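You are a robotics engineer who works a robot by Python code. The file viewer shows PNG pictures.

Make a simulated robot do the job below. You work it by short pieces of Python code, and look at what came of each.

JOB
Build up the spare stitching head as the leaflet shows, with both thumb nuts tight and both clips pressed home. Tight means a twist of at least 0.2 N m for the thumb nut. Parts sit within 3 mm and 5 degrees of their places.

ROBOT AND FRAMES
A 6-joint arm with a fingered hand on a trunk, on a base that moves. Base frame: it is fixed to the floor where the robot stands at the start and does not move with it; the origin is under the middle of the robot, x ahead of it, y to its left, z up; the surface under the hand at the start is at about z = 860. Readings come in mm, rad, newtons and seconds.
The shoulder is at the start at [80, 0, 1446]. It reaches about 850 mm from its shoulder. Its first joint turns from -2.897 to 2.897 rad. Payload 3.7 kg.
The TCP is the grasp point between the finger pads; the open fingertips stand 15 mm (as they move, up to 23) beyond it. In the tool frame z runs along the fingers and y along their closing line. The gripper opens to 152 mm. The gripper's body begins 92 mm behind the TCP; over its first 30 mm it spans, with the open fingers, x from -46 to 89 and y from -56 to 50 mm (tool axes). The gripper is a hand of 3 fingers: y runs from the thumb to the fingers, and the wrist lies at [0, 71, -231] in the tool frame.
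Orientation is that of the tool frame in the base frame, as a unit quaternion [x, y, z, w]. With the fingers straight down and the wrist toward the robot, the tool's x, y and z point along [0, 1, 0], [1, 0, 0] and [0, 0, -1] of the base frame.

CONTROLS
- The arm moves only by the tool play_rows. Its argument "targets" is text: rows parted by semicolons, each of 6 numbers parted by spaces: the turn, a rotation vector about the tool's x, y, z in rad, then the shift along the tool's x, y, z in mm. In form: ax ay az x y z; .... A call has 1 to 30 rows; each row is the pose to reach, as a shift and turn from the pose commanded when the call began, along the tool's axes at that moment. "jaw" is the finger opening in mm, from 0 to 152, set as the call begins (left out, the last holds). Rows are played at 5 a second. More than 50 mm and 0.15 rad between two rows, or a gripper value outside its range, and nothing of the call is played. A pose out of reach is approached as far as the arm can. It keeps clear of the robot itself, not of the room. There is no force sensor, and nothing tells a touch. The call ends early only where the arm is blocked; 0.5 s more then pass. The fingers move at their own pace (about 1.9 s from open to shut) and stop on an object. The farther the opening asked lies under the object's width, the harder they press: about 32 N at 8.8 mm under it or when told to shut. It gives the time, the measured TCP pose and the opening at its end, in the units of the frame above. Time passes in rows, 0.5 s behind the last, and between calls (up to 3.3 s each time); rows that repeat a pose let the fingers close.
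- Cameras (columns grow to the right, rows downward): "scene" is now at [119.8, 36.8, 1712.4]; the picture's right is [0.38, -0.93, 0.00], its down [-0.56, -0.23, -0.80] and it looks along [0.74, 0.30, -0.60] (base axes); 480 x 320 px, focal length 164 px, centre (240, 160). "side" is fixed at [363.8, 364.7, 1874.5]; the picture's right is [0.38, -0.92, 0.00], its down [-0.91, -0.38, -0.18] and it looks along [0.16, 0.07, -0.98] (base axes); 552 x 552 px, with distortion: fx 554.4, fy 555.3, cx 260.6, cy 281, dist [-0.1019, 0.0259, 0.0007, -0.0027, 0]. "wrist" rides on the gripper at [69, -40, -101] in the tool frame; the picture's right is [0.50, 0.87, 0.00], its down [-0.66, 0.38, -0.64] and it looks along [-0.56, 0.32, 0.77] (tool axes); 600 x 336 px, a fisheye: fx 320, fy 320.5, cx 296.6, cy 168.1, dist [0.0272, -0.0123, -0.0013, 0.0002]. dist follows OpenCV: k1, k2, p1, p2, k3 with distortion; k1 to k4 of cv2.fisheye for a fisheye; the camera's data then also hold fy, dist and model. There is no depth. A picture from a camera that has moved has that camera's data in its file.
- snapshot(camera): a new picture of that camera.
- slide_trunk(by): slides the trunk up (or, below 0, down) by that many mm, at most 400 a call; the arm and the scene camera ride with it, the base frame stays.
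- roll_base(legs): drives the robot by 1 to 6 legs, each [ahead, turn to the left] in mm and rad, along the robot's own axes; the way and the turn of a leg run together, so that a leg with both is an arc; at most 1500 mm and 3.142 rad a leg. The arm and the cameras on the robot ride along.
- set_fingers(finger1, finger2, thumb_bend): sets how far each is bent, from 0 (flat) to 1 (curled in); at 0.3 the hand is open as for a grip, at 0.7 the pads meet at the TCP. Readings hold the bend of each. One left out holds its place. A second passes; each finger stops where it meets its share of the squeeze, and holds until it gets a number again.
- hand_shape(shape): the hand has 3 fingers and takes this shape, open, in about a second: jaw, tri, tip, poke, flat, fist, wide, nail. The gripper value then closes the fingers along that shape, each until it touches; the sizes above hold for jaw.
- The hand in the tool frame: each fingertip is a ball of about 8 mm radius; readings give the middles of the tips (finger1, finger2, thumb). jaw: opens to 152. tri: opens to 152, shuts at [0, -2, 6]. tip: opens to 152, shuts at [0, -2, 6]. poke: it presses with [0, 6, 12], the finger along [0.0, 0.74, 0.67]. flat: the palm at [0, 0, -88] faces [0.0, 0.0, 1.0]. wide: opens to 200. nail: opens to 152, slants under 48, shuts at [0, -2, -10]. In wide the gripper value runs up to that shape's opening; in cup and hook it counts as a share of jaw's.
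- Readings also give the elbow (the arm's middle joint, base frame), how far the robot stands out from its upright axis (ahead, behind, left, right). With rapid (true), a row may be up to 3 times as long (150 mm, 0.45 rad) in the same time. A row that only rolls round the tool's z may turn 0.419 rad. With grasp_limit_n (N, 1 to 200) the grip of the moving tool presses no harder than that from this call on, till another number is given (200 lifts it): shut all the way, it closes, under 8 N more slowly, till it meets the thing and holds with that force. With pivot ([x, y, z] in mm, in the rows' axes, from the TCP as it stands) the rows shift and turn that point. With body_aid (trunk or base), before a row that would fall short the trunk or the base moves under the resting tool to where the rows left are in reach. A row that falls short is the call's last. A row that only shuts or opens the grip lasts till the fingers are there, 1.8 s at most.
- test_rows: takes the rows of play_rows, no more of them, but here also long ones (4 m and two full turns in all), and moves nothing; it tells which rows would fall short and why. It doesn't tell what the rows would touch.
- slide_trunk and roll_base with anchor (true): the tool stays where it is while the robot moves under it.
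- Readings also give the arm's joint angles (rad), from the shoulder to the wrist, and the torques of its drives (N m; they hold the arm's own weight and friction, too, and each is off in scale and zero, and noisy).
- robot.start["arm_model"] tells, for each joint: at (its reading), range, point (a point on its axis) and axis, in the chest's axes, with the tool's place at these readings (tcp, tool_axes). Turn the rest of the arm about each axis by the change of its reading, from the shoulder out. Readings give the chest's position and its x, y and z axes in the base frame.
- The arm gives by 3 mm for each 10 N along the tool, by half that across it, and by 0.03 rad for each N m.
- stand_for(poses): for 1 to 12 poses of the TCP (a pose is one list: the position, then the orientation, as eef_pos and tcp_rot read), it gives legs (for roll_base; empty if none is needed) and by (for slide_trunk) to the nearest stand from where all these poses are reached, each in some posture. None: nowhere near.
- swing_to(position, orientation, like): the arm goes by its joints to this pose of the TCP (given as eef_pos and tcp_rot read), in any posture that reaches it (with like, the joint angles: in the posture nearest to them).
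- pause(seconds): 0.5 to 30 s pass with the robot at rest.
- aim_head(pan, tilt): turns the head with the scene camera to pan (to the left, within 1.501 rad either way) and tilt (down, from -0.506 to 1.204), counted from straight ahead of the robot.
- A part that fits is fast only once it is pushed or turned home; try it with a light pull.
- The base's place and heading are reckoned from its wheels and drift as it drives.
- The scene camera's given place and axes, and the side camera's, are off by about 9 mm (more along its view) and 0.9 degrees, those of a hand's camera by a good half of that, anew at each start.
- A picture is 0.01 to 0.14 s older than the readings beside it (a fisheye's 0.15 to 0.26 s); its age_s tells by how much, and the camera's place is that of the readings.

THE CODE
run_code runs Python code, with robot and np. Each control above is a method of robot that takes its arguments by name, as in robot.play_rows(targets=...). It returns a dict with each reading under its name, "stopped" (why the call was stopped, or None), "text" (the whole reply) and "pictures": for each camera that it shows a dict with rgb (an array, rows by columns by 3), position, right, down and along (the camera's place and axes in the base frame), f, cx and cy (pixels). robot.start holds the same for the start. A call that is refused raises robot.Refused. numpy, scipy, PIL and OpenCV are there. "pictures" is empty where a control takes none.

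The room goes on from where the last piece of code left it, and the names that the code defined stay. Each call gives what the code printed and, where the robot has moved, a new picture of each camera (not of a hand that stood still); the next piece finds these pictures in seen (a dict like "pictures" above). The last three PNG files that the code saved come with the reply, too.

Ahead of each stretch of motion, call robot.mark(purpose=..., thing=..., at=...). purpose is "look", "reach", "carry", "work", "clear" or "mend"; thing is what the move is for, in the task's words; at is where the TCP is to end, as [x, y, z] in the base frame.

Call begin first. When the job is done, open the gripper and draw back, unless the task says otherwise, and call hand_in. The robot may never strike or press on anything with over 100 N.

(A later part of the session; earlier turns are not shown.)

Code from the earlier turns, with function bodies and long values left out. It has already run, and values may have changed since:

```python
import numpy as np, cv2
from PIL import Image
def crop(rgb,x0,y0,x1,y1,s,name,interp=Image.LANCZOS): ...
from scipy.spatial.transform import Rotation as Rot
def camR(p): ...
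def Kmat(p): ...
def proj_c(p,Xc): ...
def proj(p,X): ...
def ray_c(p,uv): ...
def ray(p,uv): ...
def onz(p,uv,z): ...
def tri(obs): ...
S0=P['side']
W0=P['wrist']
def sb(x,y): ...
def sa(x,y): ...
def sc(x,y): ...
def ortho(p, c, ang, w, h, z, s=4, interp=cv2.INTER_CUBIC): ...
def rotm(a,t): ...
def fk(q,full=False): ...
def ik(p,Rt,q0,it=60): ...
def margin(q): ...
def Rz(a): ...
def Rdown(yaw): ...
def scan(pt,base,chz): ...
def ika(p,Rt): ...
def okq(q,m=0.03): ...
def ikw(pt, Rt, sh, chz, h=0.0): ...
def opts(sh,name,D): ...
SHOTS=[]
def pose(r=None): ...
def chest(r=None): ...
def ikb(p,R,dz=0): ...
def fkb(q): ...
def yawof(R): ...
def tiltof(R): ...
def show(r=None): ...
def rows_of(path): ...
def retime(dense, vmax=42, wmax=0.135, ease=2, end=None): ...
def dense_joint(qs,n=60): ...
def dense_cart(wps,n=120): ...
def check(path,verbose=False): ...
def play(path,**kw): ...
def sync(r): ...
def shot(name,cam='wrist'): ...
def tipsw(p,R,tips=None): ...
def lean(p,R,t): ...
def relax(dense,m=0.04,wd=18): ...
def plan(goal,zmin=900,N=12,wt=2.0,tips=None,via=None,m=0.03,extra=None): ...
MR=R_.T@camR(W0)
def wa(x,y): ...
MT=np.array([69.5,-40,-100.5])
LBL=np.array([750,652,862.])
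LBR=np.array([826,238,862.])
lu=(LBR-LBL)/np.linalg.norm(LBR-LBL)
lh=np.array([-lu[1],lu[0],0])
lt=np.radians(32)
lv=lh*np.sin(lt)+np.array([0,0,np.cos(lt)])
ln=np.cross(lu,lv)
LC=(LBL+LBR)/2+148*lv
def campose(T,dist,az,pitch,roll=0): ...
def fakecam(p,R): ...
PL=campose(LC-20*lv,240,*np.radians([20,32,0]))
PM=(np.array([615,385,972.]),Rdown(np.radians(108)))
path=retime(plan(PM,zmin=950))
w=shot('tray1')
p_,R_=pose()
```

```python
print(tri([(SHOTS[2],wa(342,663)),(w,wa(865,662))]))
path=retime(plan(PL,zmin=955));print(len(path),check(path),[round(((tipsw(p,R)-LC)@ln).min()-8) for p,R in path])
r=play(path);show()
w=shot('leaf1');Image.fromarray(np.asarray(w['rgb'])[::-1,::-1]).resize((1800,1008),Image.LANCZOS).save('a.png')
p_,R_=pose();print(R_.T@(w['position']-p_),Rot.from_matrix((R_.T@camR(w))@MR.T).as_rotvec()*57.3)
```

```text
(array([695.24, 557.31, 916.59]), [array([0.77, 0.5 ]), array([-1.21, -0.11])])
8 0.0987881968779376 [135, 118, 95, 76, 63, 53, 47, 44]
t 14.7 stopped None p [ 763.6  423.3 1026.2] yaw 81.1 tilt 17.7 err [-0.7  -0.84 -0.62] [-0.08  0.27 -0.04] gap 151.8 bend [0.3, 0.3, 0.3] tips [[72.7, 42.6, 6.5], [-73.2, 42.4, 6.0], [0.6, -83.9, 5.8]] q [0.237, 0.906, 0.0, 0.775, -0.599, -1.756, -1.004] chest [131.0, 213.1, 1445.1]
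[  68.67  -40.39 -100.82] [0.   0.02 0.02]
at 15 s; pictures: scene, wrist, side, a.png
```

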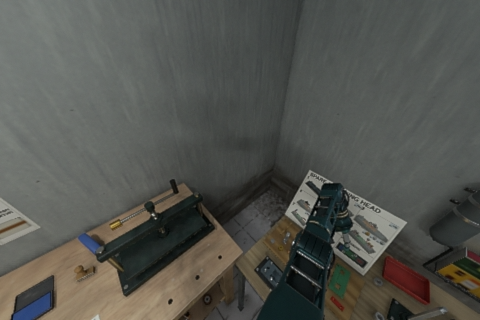

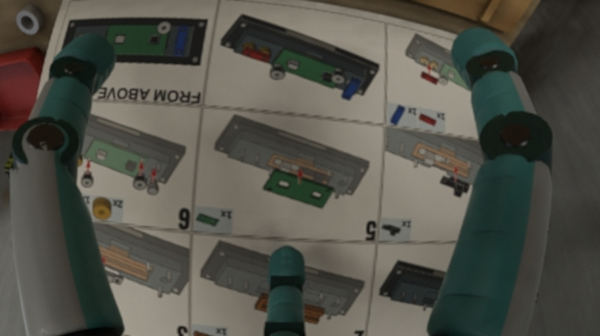

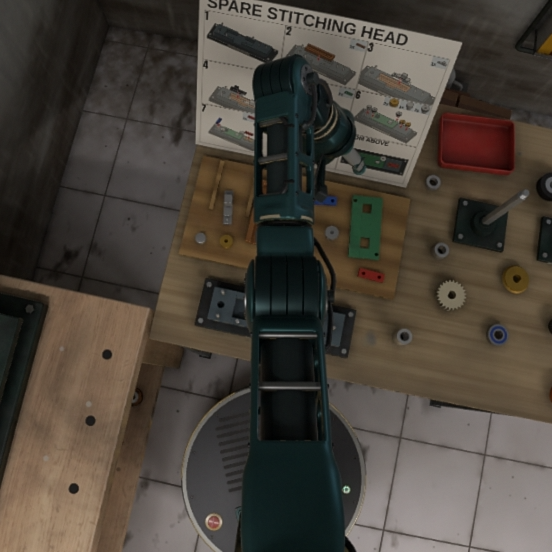

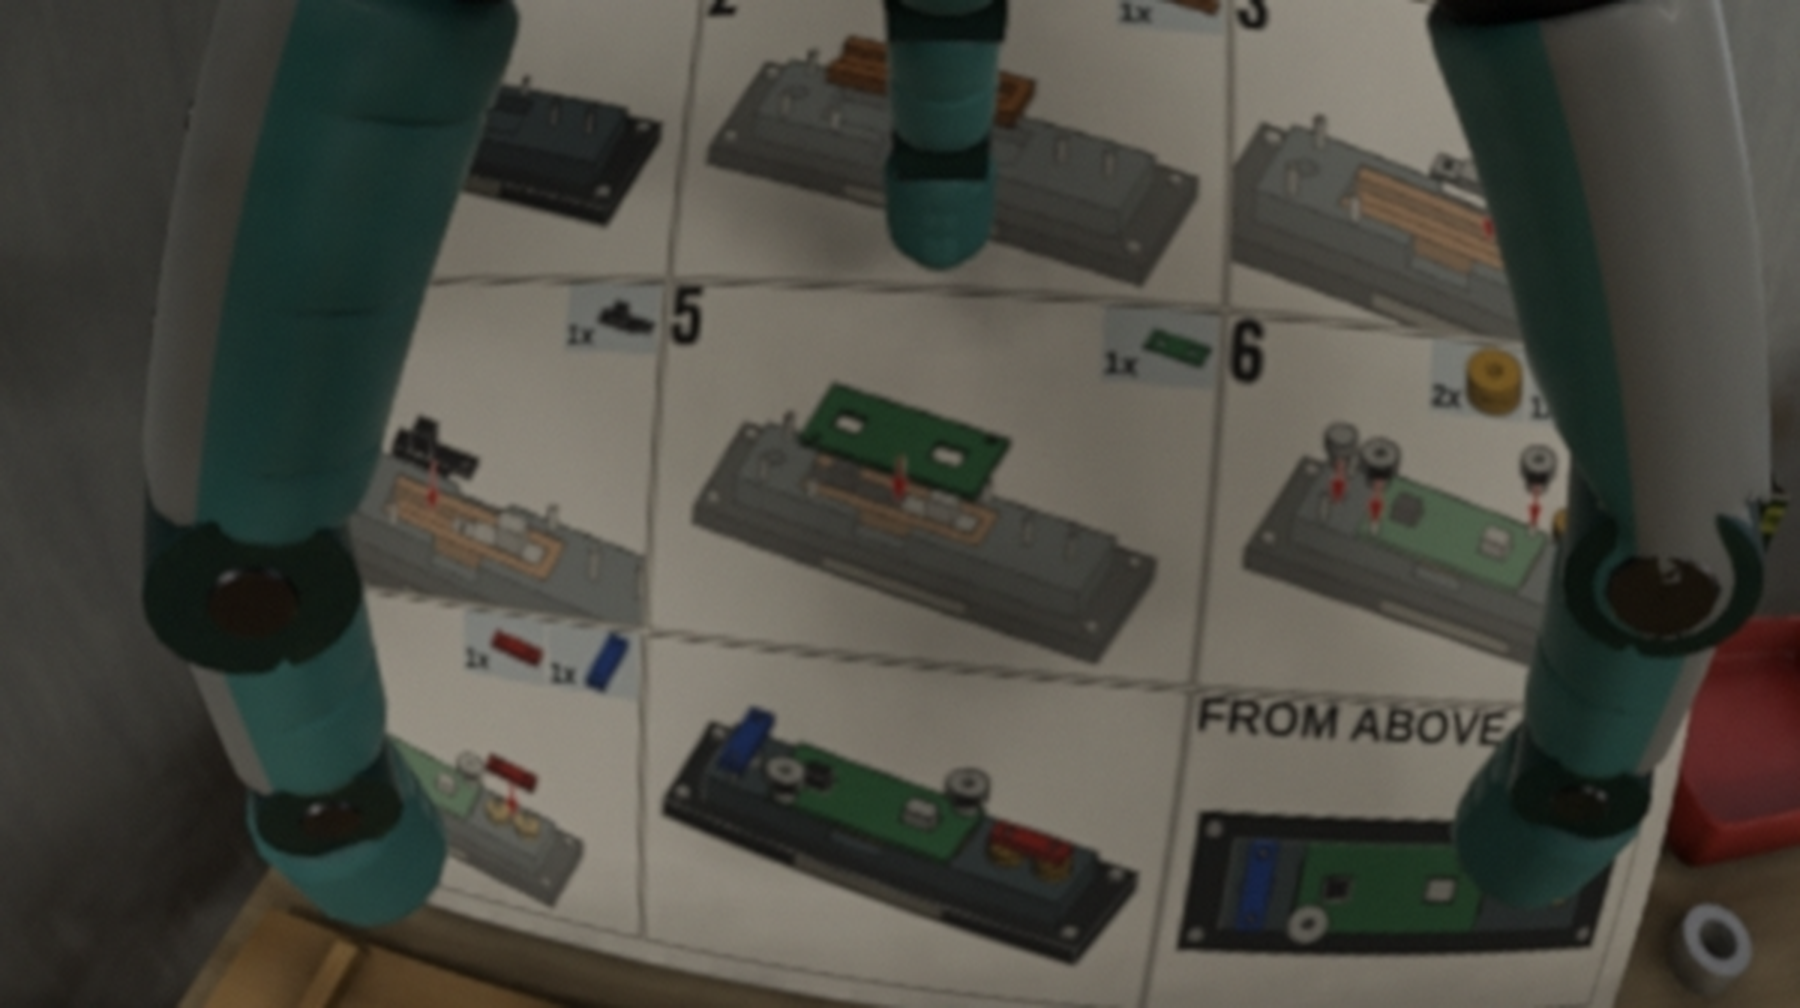

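```python
def zoom(p,x0,y0,x1,y1,s,flip=False,gain=1.0,gam=1.0):
    a=np.asarray(p['rgb']).astype(np.float32)
    if flip:a=a[::-1,::-1]
    a=np.clip(255*(a[y0:y1,x0:x1]*gain/255)**gam,0,255).astype(np.uint8)
    return np.array(Image.fromarray(a).resize((int((x1-x0)*s),int((y1-y0)*s)),Image.BICUBIC))
def mosaic(ims,name,cols=2):
    h=max(i.shape[0] for i in ims);w_=max(i.shape[1] for i in ims);rows=(len(ims)+cols-1)//cols
    M=np.zeros((rows*h,cols*w_,3),np.uint8)
    for k,i in enumerate(ims): M[(k//cols)*h:(k//cols)*h+i.shape[0],(k%cols)*w_:(k%cols)*w_+i.shape[1]]=i
    Image.fromarray(M).save(name)
w2=shot('leaf1b');print(np.abs(np.asarray(w2['rgb']).astype(int)-np.asarray(w['rgb'])).mean())
mosaic([zoom(w,115,90,225,210,7,True,1.4,.8),zoom(w,230,110,350,200,7,True,1.4,.8),zoom(w,400,25,520,115,7,True,1.4,.8),zoom(w,385,250,505,330,7,True,1.4,.8)],'a.png')
t=[s for s in SHOTS if s['name']=='tray1'][0];o=[s for s in SHOTS if s['name']=='over1'][0]
mosaic([zoom(t,215,35,295,140,8,False,2.5,.6),zoom(t,340,165,425,245,9,False,1.6,.8),zoom(o,100,105,170,165,10,False,2.5,.6),zoom(o,145,220,215,270,10,False,1.6,.8)],'b.png')
mosaic([zoom(S0,355,45,455,105,14,False,1.4,.8)],'c.png',1)
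```

```text
4.441736111111111
at 15 s; pictures: a.png, b.png, c.png
```

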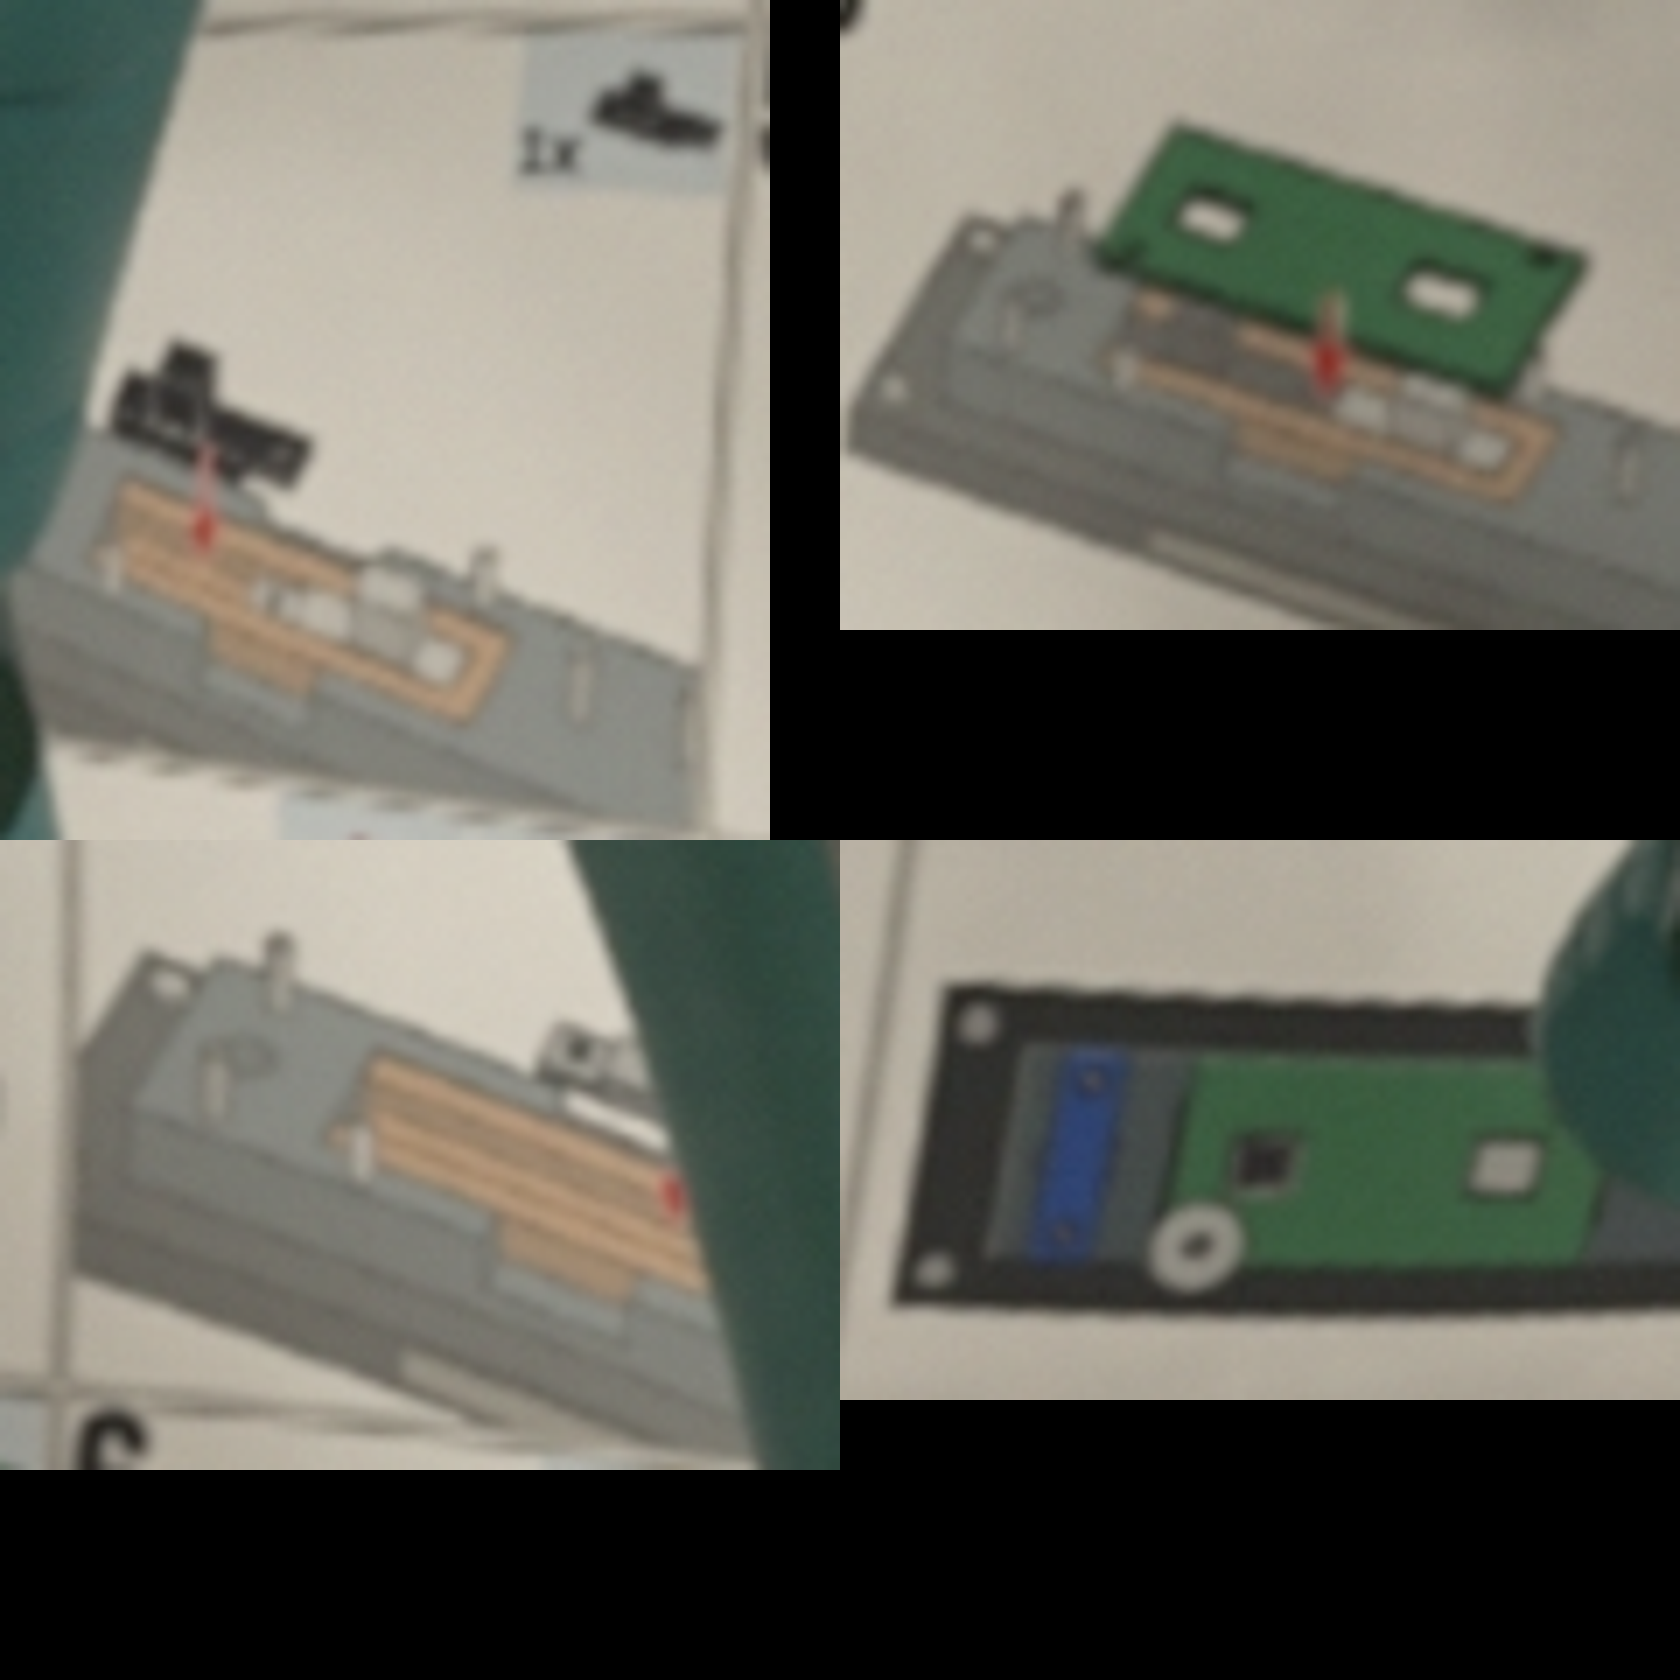

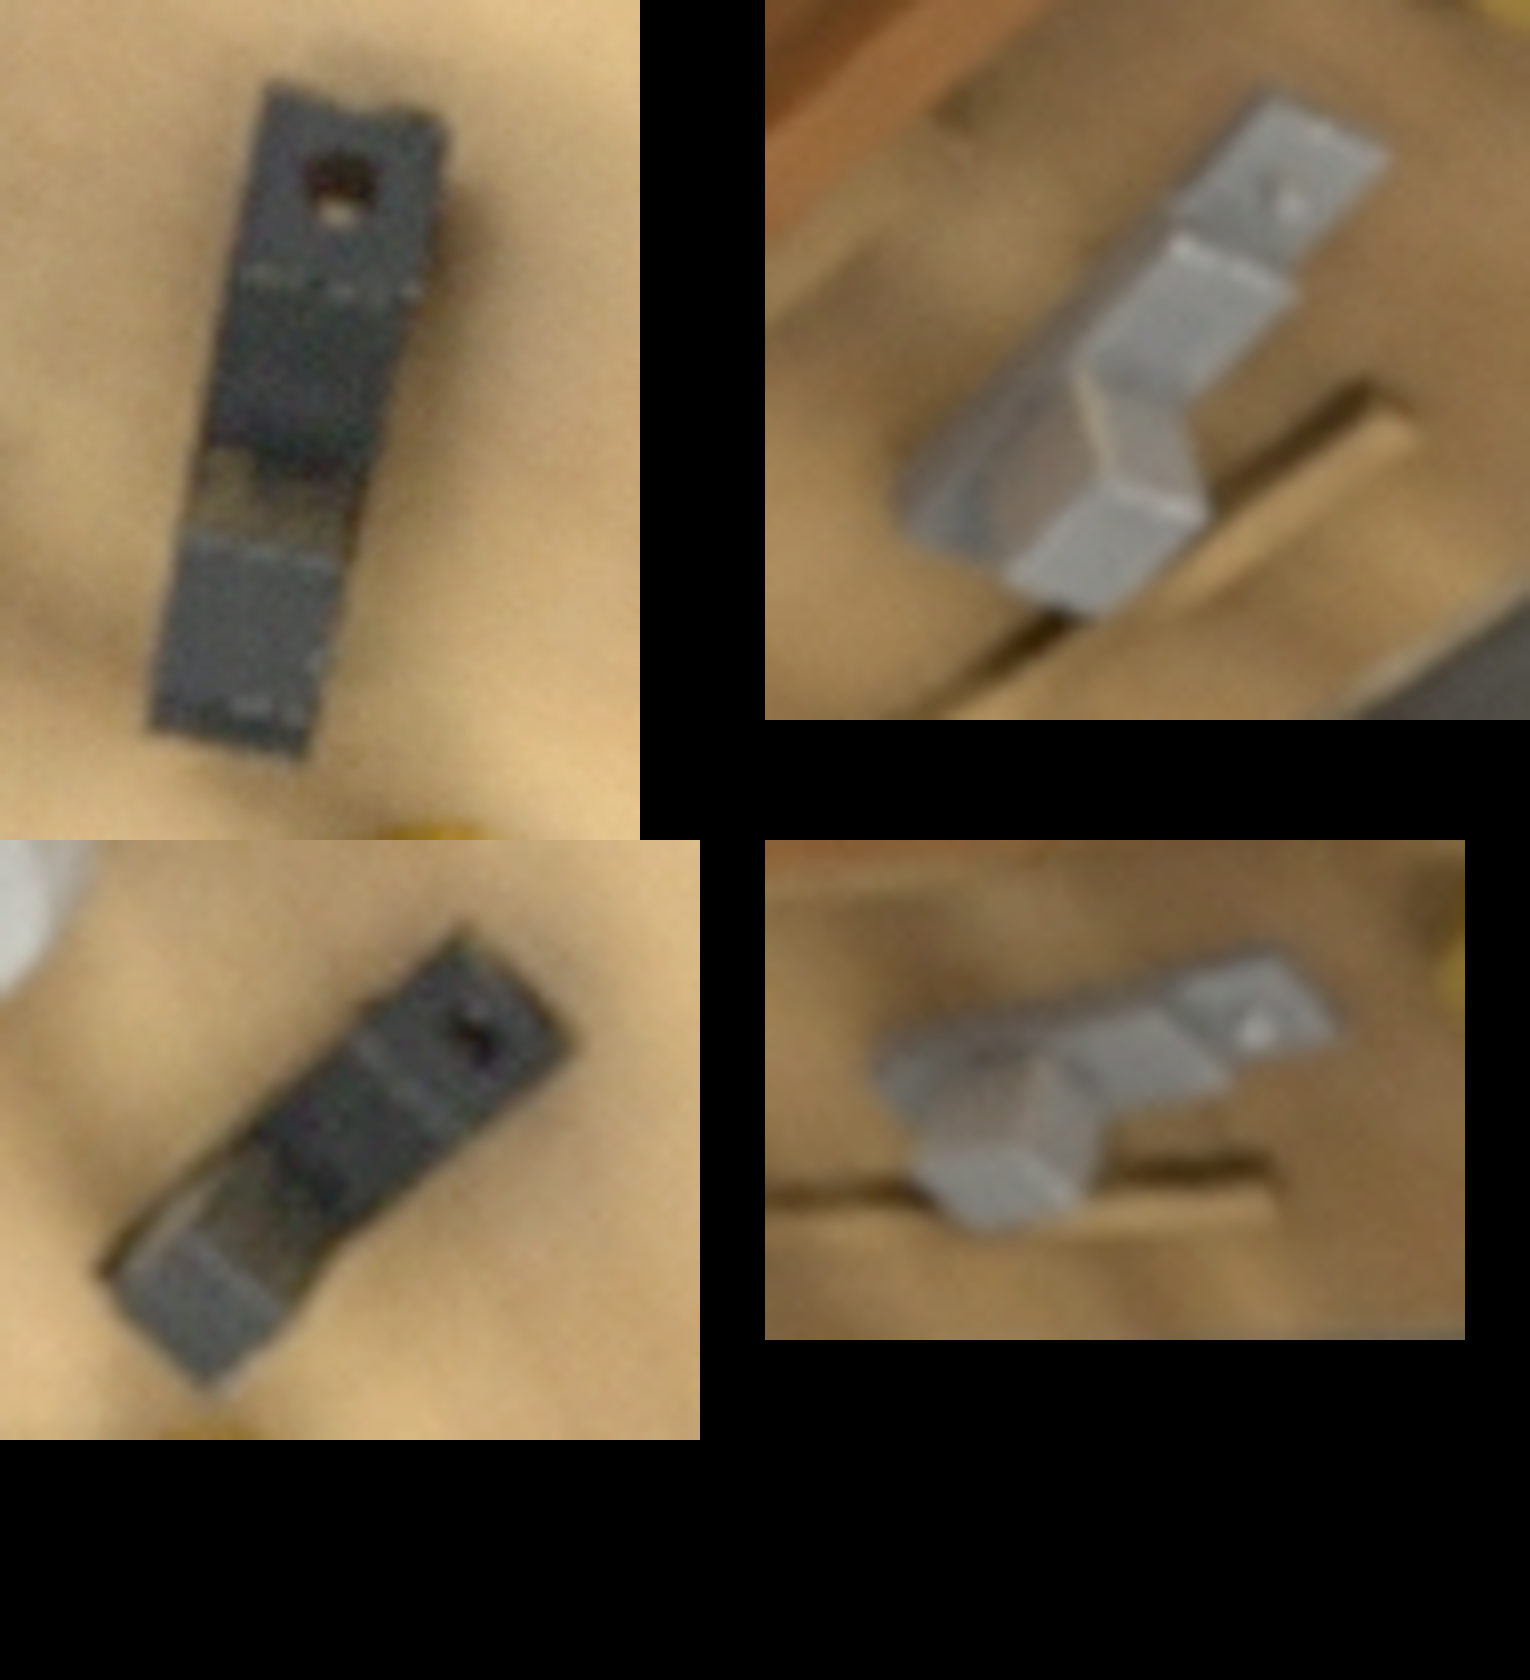

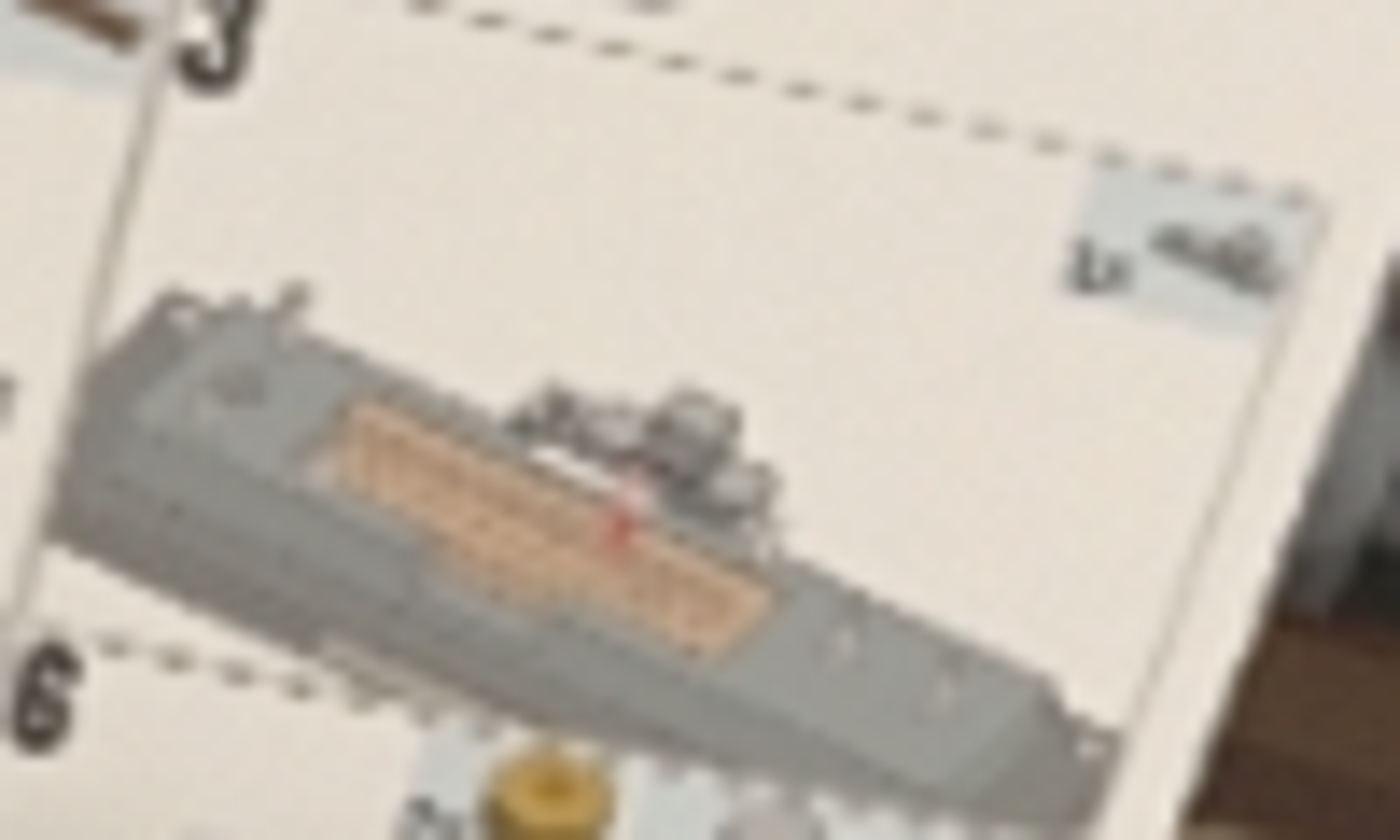

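```python
print(w['position'],w2['position'],w['right'],w2['right'],w['age_s'],w2['age_s'])
L=[robot.snapshot(camera='wrist')['pictures']['wrist'] for i in range(4)]
A=[np.asarray(x['rgb']).astype(float) for x in [w,w2]+L]
print([[round(np.abs(a-b).mean(),2) for a in A] for b in A]);print([a.mean().round(2) for a in A])
print([x['position'].tolist() for x in L],[x['age_s'] for x in L])
g=[cv2.cvtColor(a.astype(np.float32),cv2.COLOR_RGB2GRAY)[20:230,130:440] for a in A]
print([np.round(cv2.phaseCorrelate(g[1],x)[0],2) for x in g])
```

```text
[ 663.7  386.4 1098.1] [ 663.7  386.4 1098.1] [-0.34  0.94  0.  ] [-0.34  0.94  0.  ] 0.198 0.198
[[np.float64(0.0), np.float64(4.44), np.float64(3.15), np.float64(4.03), np.float64(7.41), np.float64(2.94)], [np.float64(4.44), np.float64(0.0), np.float64(1.44), np.float64(0.88), np.float64(2.99), np.float64(1.63)], [np.float64(3.15), np.float64(1.44), np.float64(0.0), np.float64(1.13), np.float64(4.28), np.float64(0.82)], [np.float64(4.03), np.float64(0.88), np.float64(1.13), np.float64(0.0), np.float64(3.4), np.float64(1.29)], [np.float64(7.41), np.float64(2.99), np.float64(4.28), np.float64(3.4), np.float64(0.0), np.float64(4.5)], [np.float64(2.94), np.float64(1.63), np.float64(0.82), np.float64(1.29), np.float64(4.5), np.float64(0.0)]]
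[np.float64(73.32), np.float64(77.76), np.float64(76.45), np.float64(77.34), np.float64(80.73), np.float64(76.24)]
[[663.7, 386.4, 1098.1], [663.7, 386.4, 1098.1], [663.7, 386.4, 1098.1], [663.7, 386.4, 1098.1]] [0.198, 0.198, 0.198, 0.198]
[array([0.  , 0.01]), array([0., 0.]), array([ 0.  , -0.01]), array([ 0., -0.]), array([0., 0.]), array([0., 0.])]
at 15 s; pictures: none, as the robot has not moved
```

```python
from PIL import ImageDraw
def G(n): return [s for s in SHOTS if s['name']==n][-1]
def zg(p,x0,y0,x1,y1,s,gain=1.5,gam=.8,step=10,lines=(),pts=()):
    im=Image.fromarray(zoom(p,x0,y0,x1,y1,s,False,gain,gam));d=ImageDraw.Draw(im,'RGBA')
    if step:
        for x in range((x0//step+1)*step,x1,step):
            X=(x+.5-x0)*s;d.line([(X,0),(X,8)],fill=(255,255,0,255));d.text((X+2,8),str(x),fill=(255,255,0,255))
            for y in range((y0//step+1)*step,y1,step):
                Y=(y+.5-y0)*s;d.ellipse([X-1,Y-1,X+1,Y+1],fill=(255,255,0,200))
        for y in range((y0//step+1)*step,y1,step):
            Y=(y+.5-y0)*s;d.line([(0,Y),(8,Y)],fill=(255,255,0,255));d.text((10,Y-5),str(y),fill=(255,255,0,255))
    for l in lines:
        col=(255,0,255,200)
        if isinstance(l,tuple): l,col=l
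        d.line([((u+.5-x0)*s,(v+.5-y0)*s) for u,v in l],fill=col,width=1)
    for u,v in pts:
        X,Y=(u+.5-x0)*s,(v+.5-y0)*s;d.line([(X-5,Y),(X+5,Y)],fill=(255,0,0,255));d.line([(X,Y-5),(X,Y+5)],fill=(255,0,0,255))
    return np.array(im)
o=G('over1');t=G('tray1')
mosaic([zg(o,230,0,370,150,8,2.2,.8)],'a.png',1);mosaic([zg(o,260,130,380,250,9,2.2,.8)],'b.png',1);mosaic([zg(t,220,95,420,245,7,1.8,.8)],'c.png',1)
```

```text
at 15 s; pictures: a.png, b.png, c.png
```

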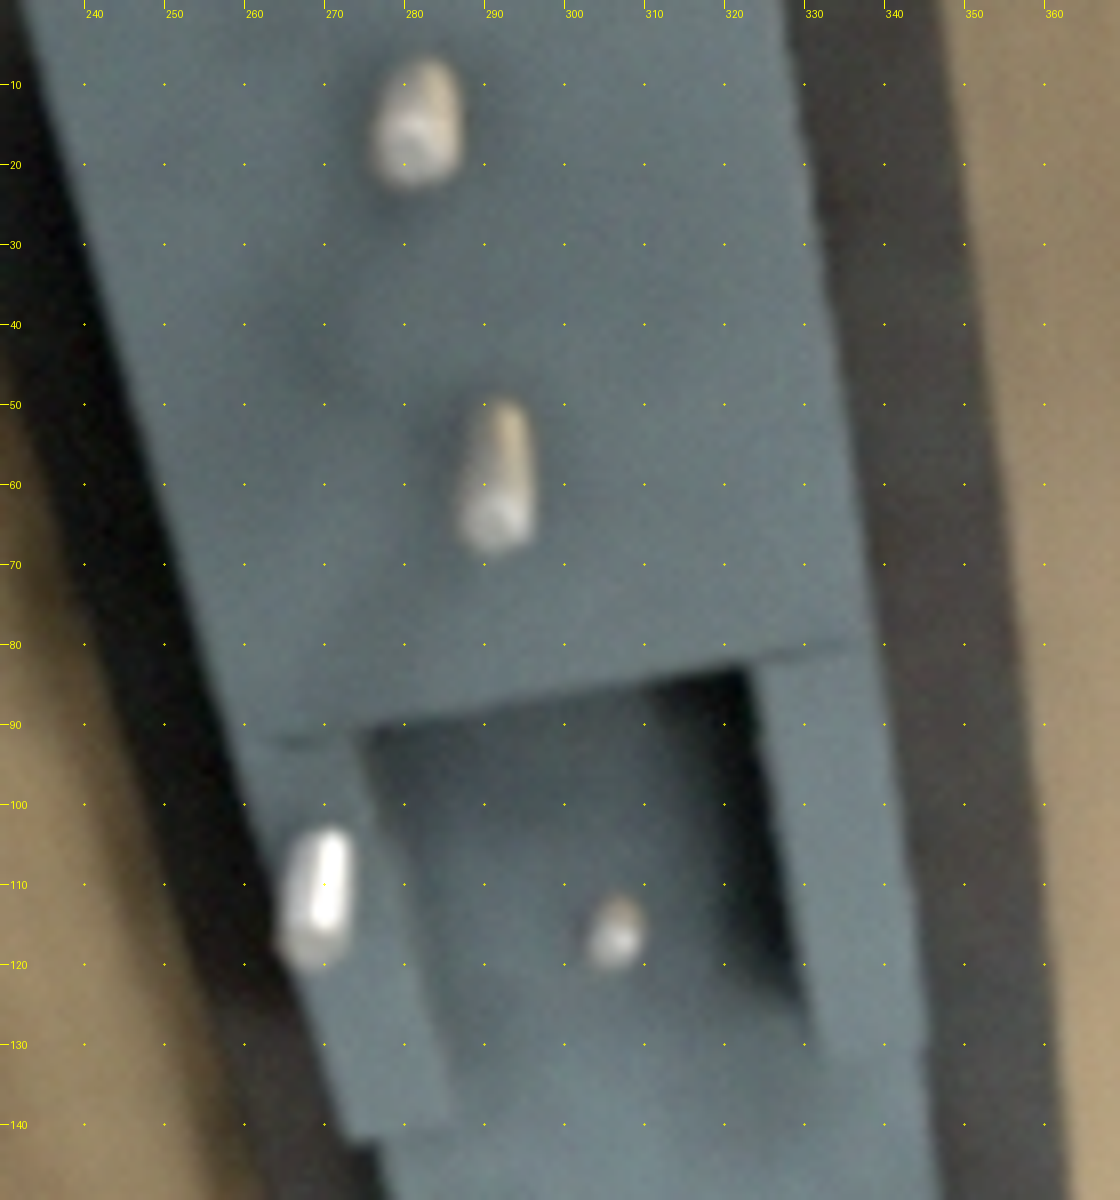

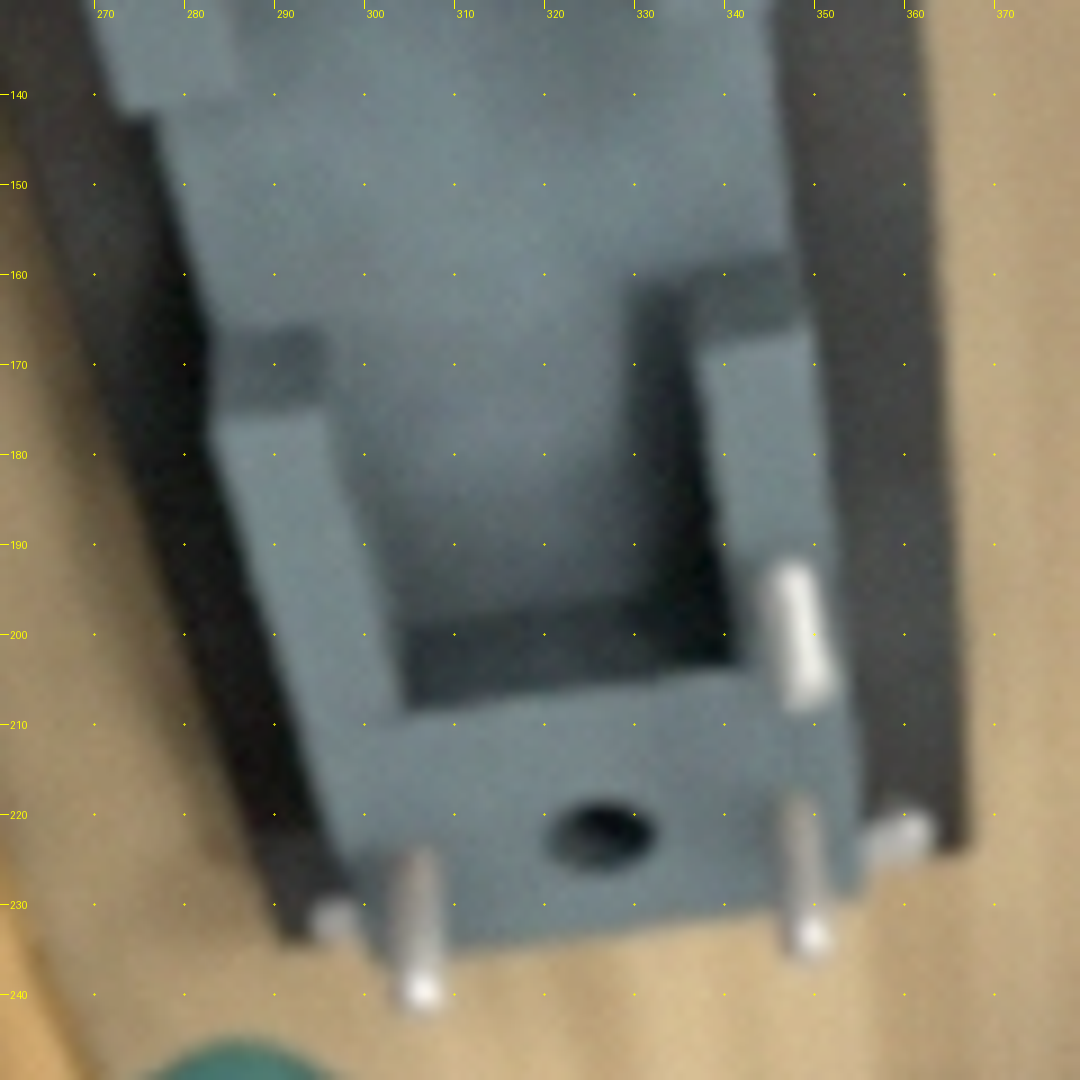

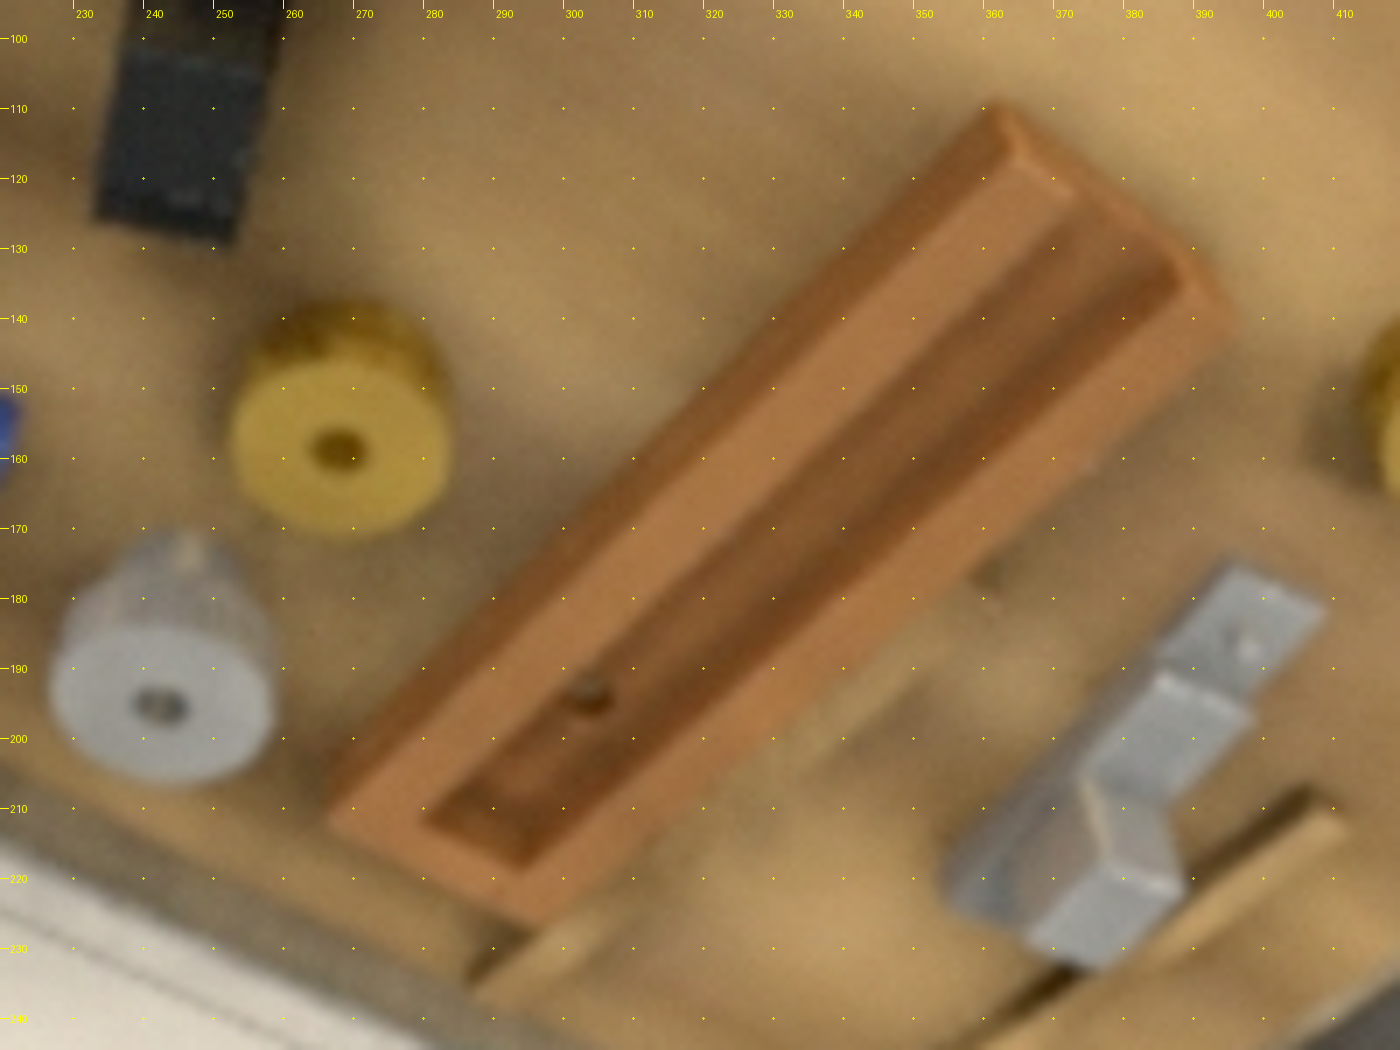

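```python
mosaic([zg(o,70,100,260,280,7,1.8,.8)],'a.png',1);mosaic([zg(t,410,0,600,200,7,1.8,.8)],'b.png',1);mosaic([zg(t,80,0,280,180,7,1.8,.8)],'c.png',1)
```

```text
at 15 s; pictures: a.png, b.png, c.png
```

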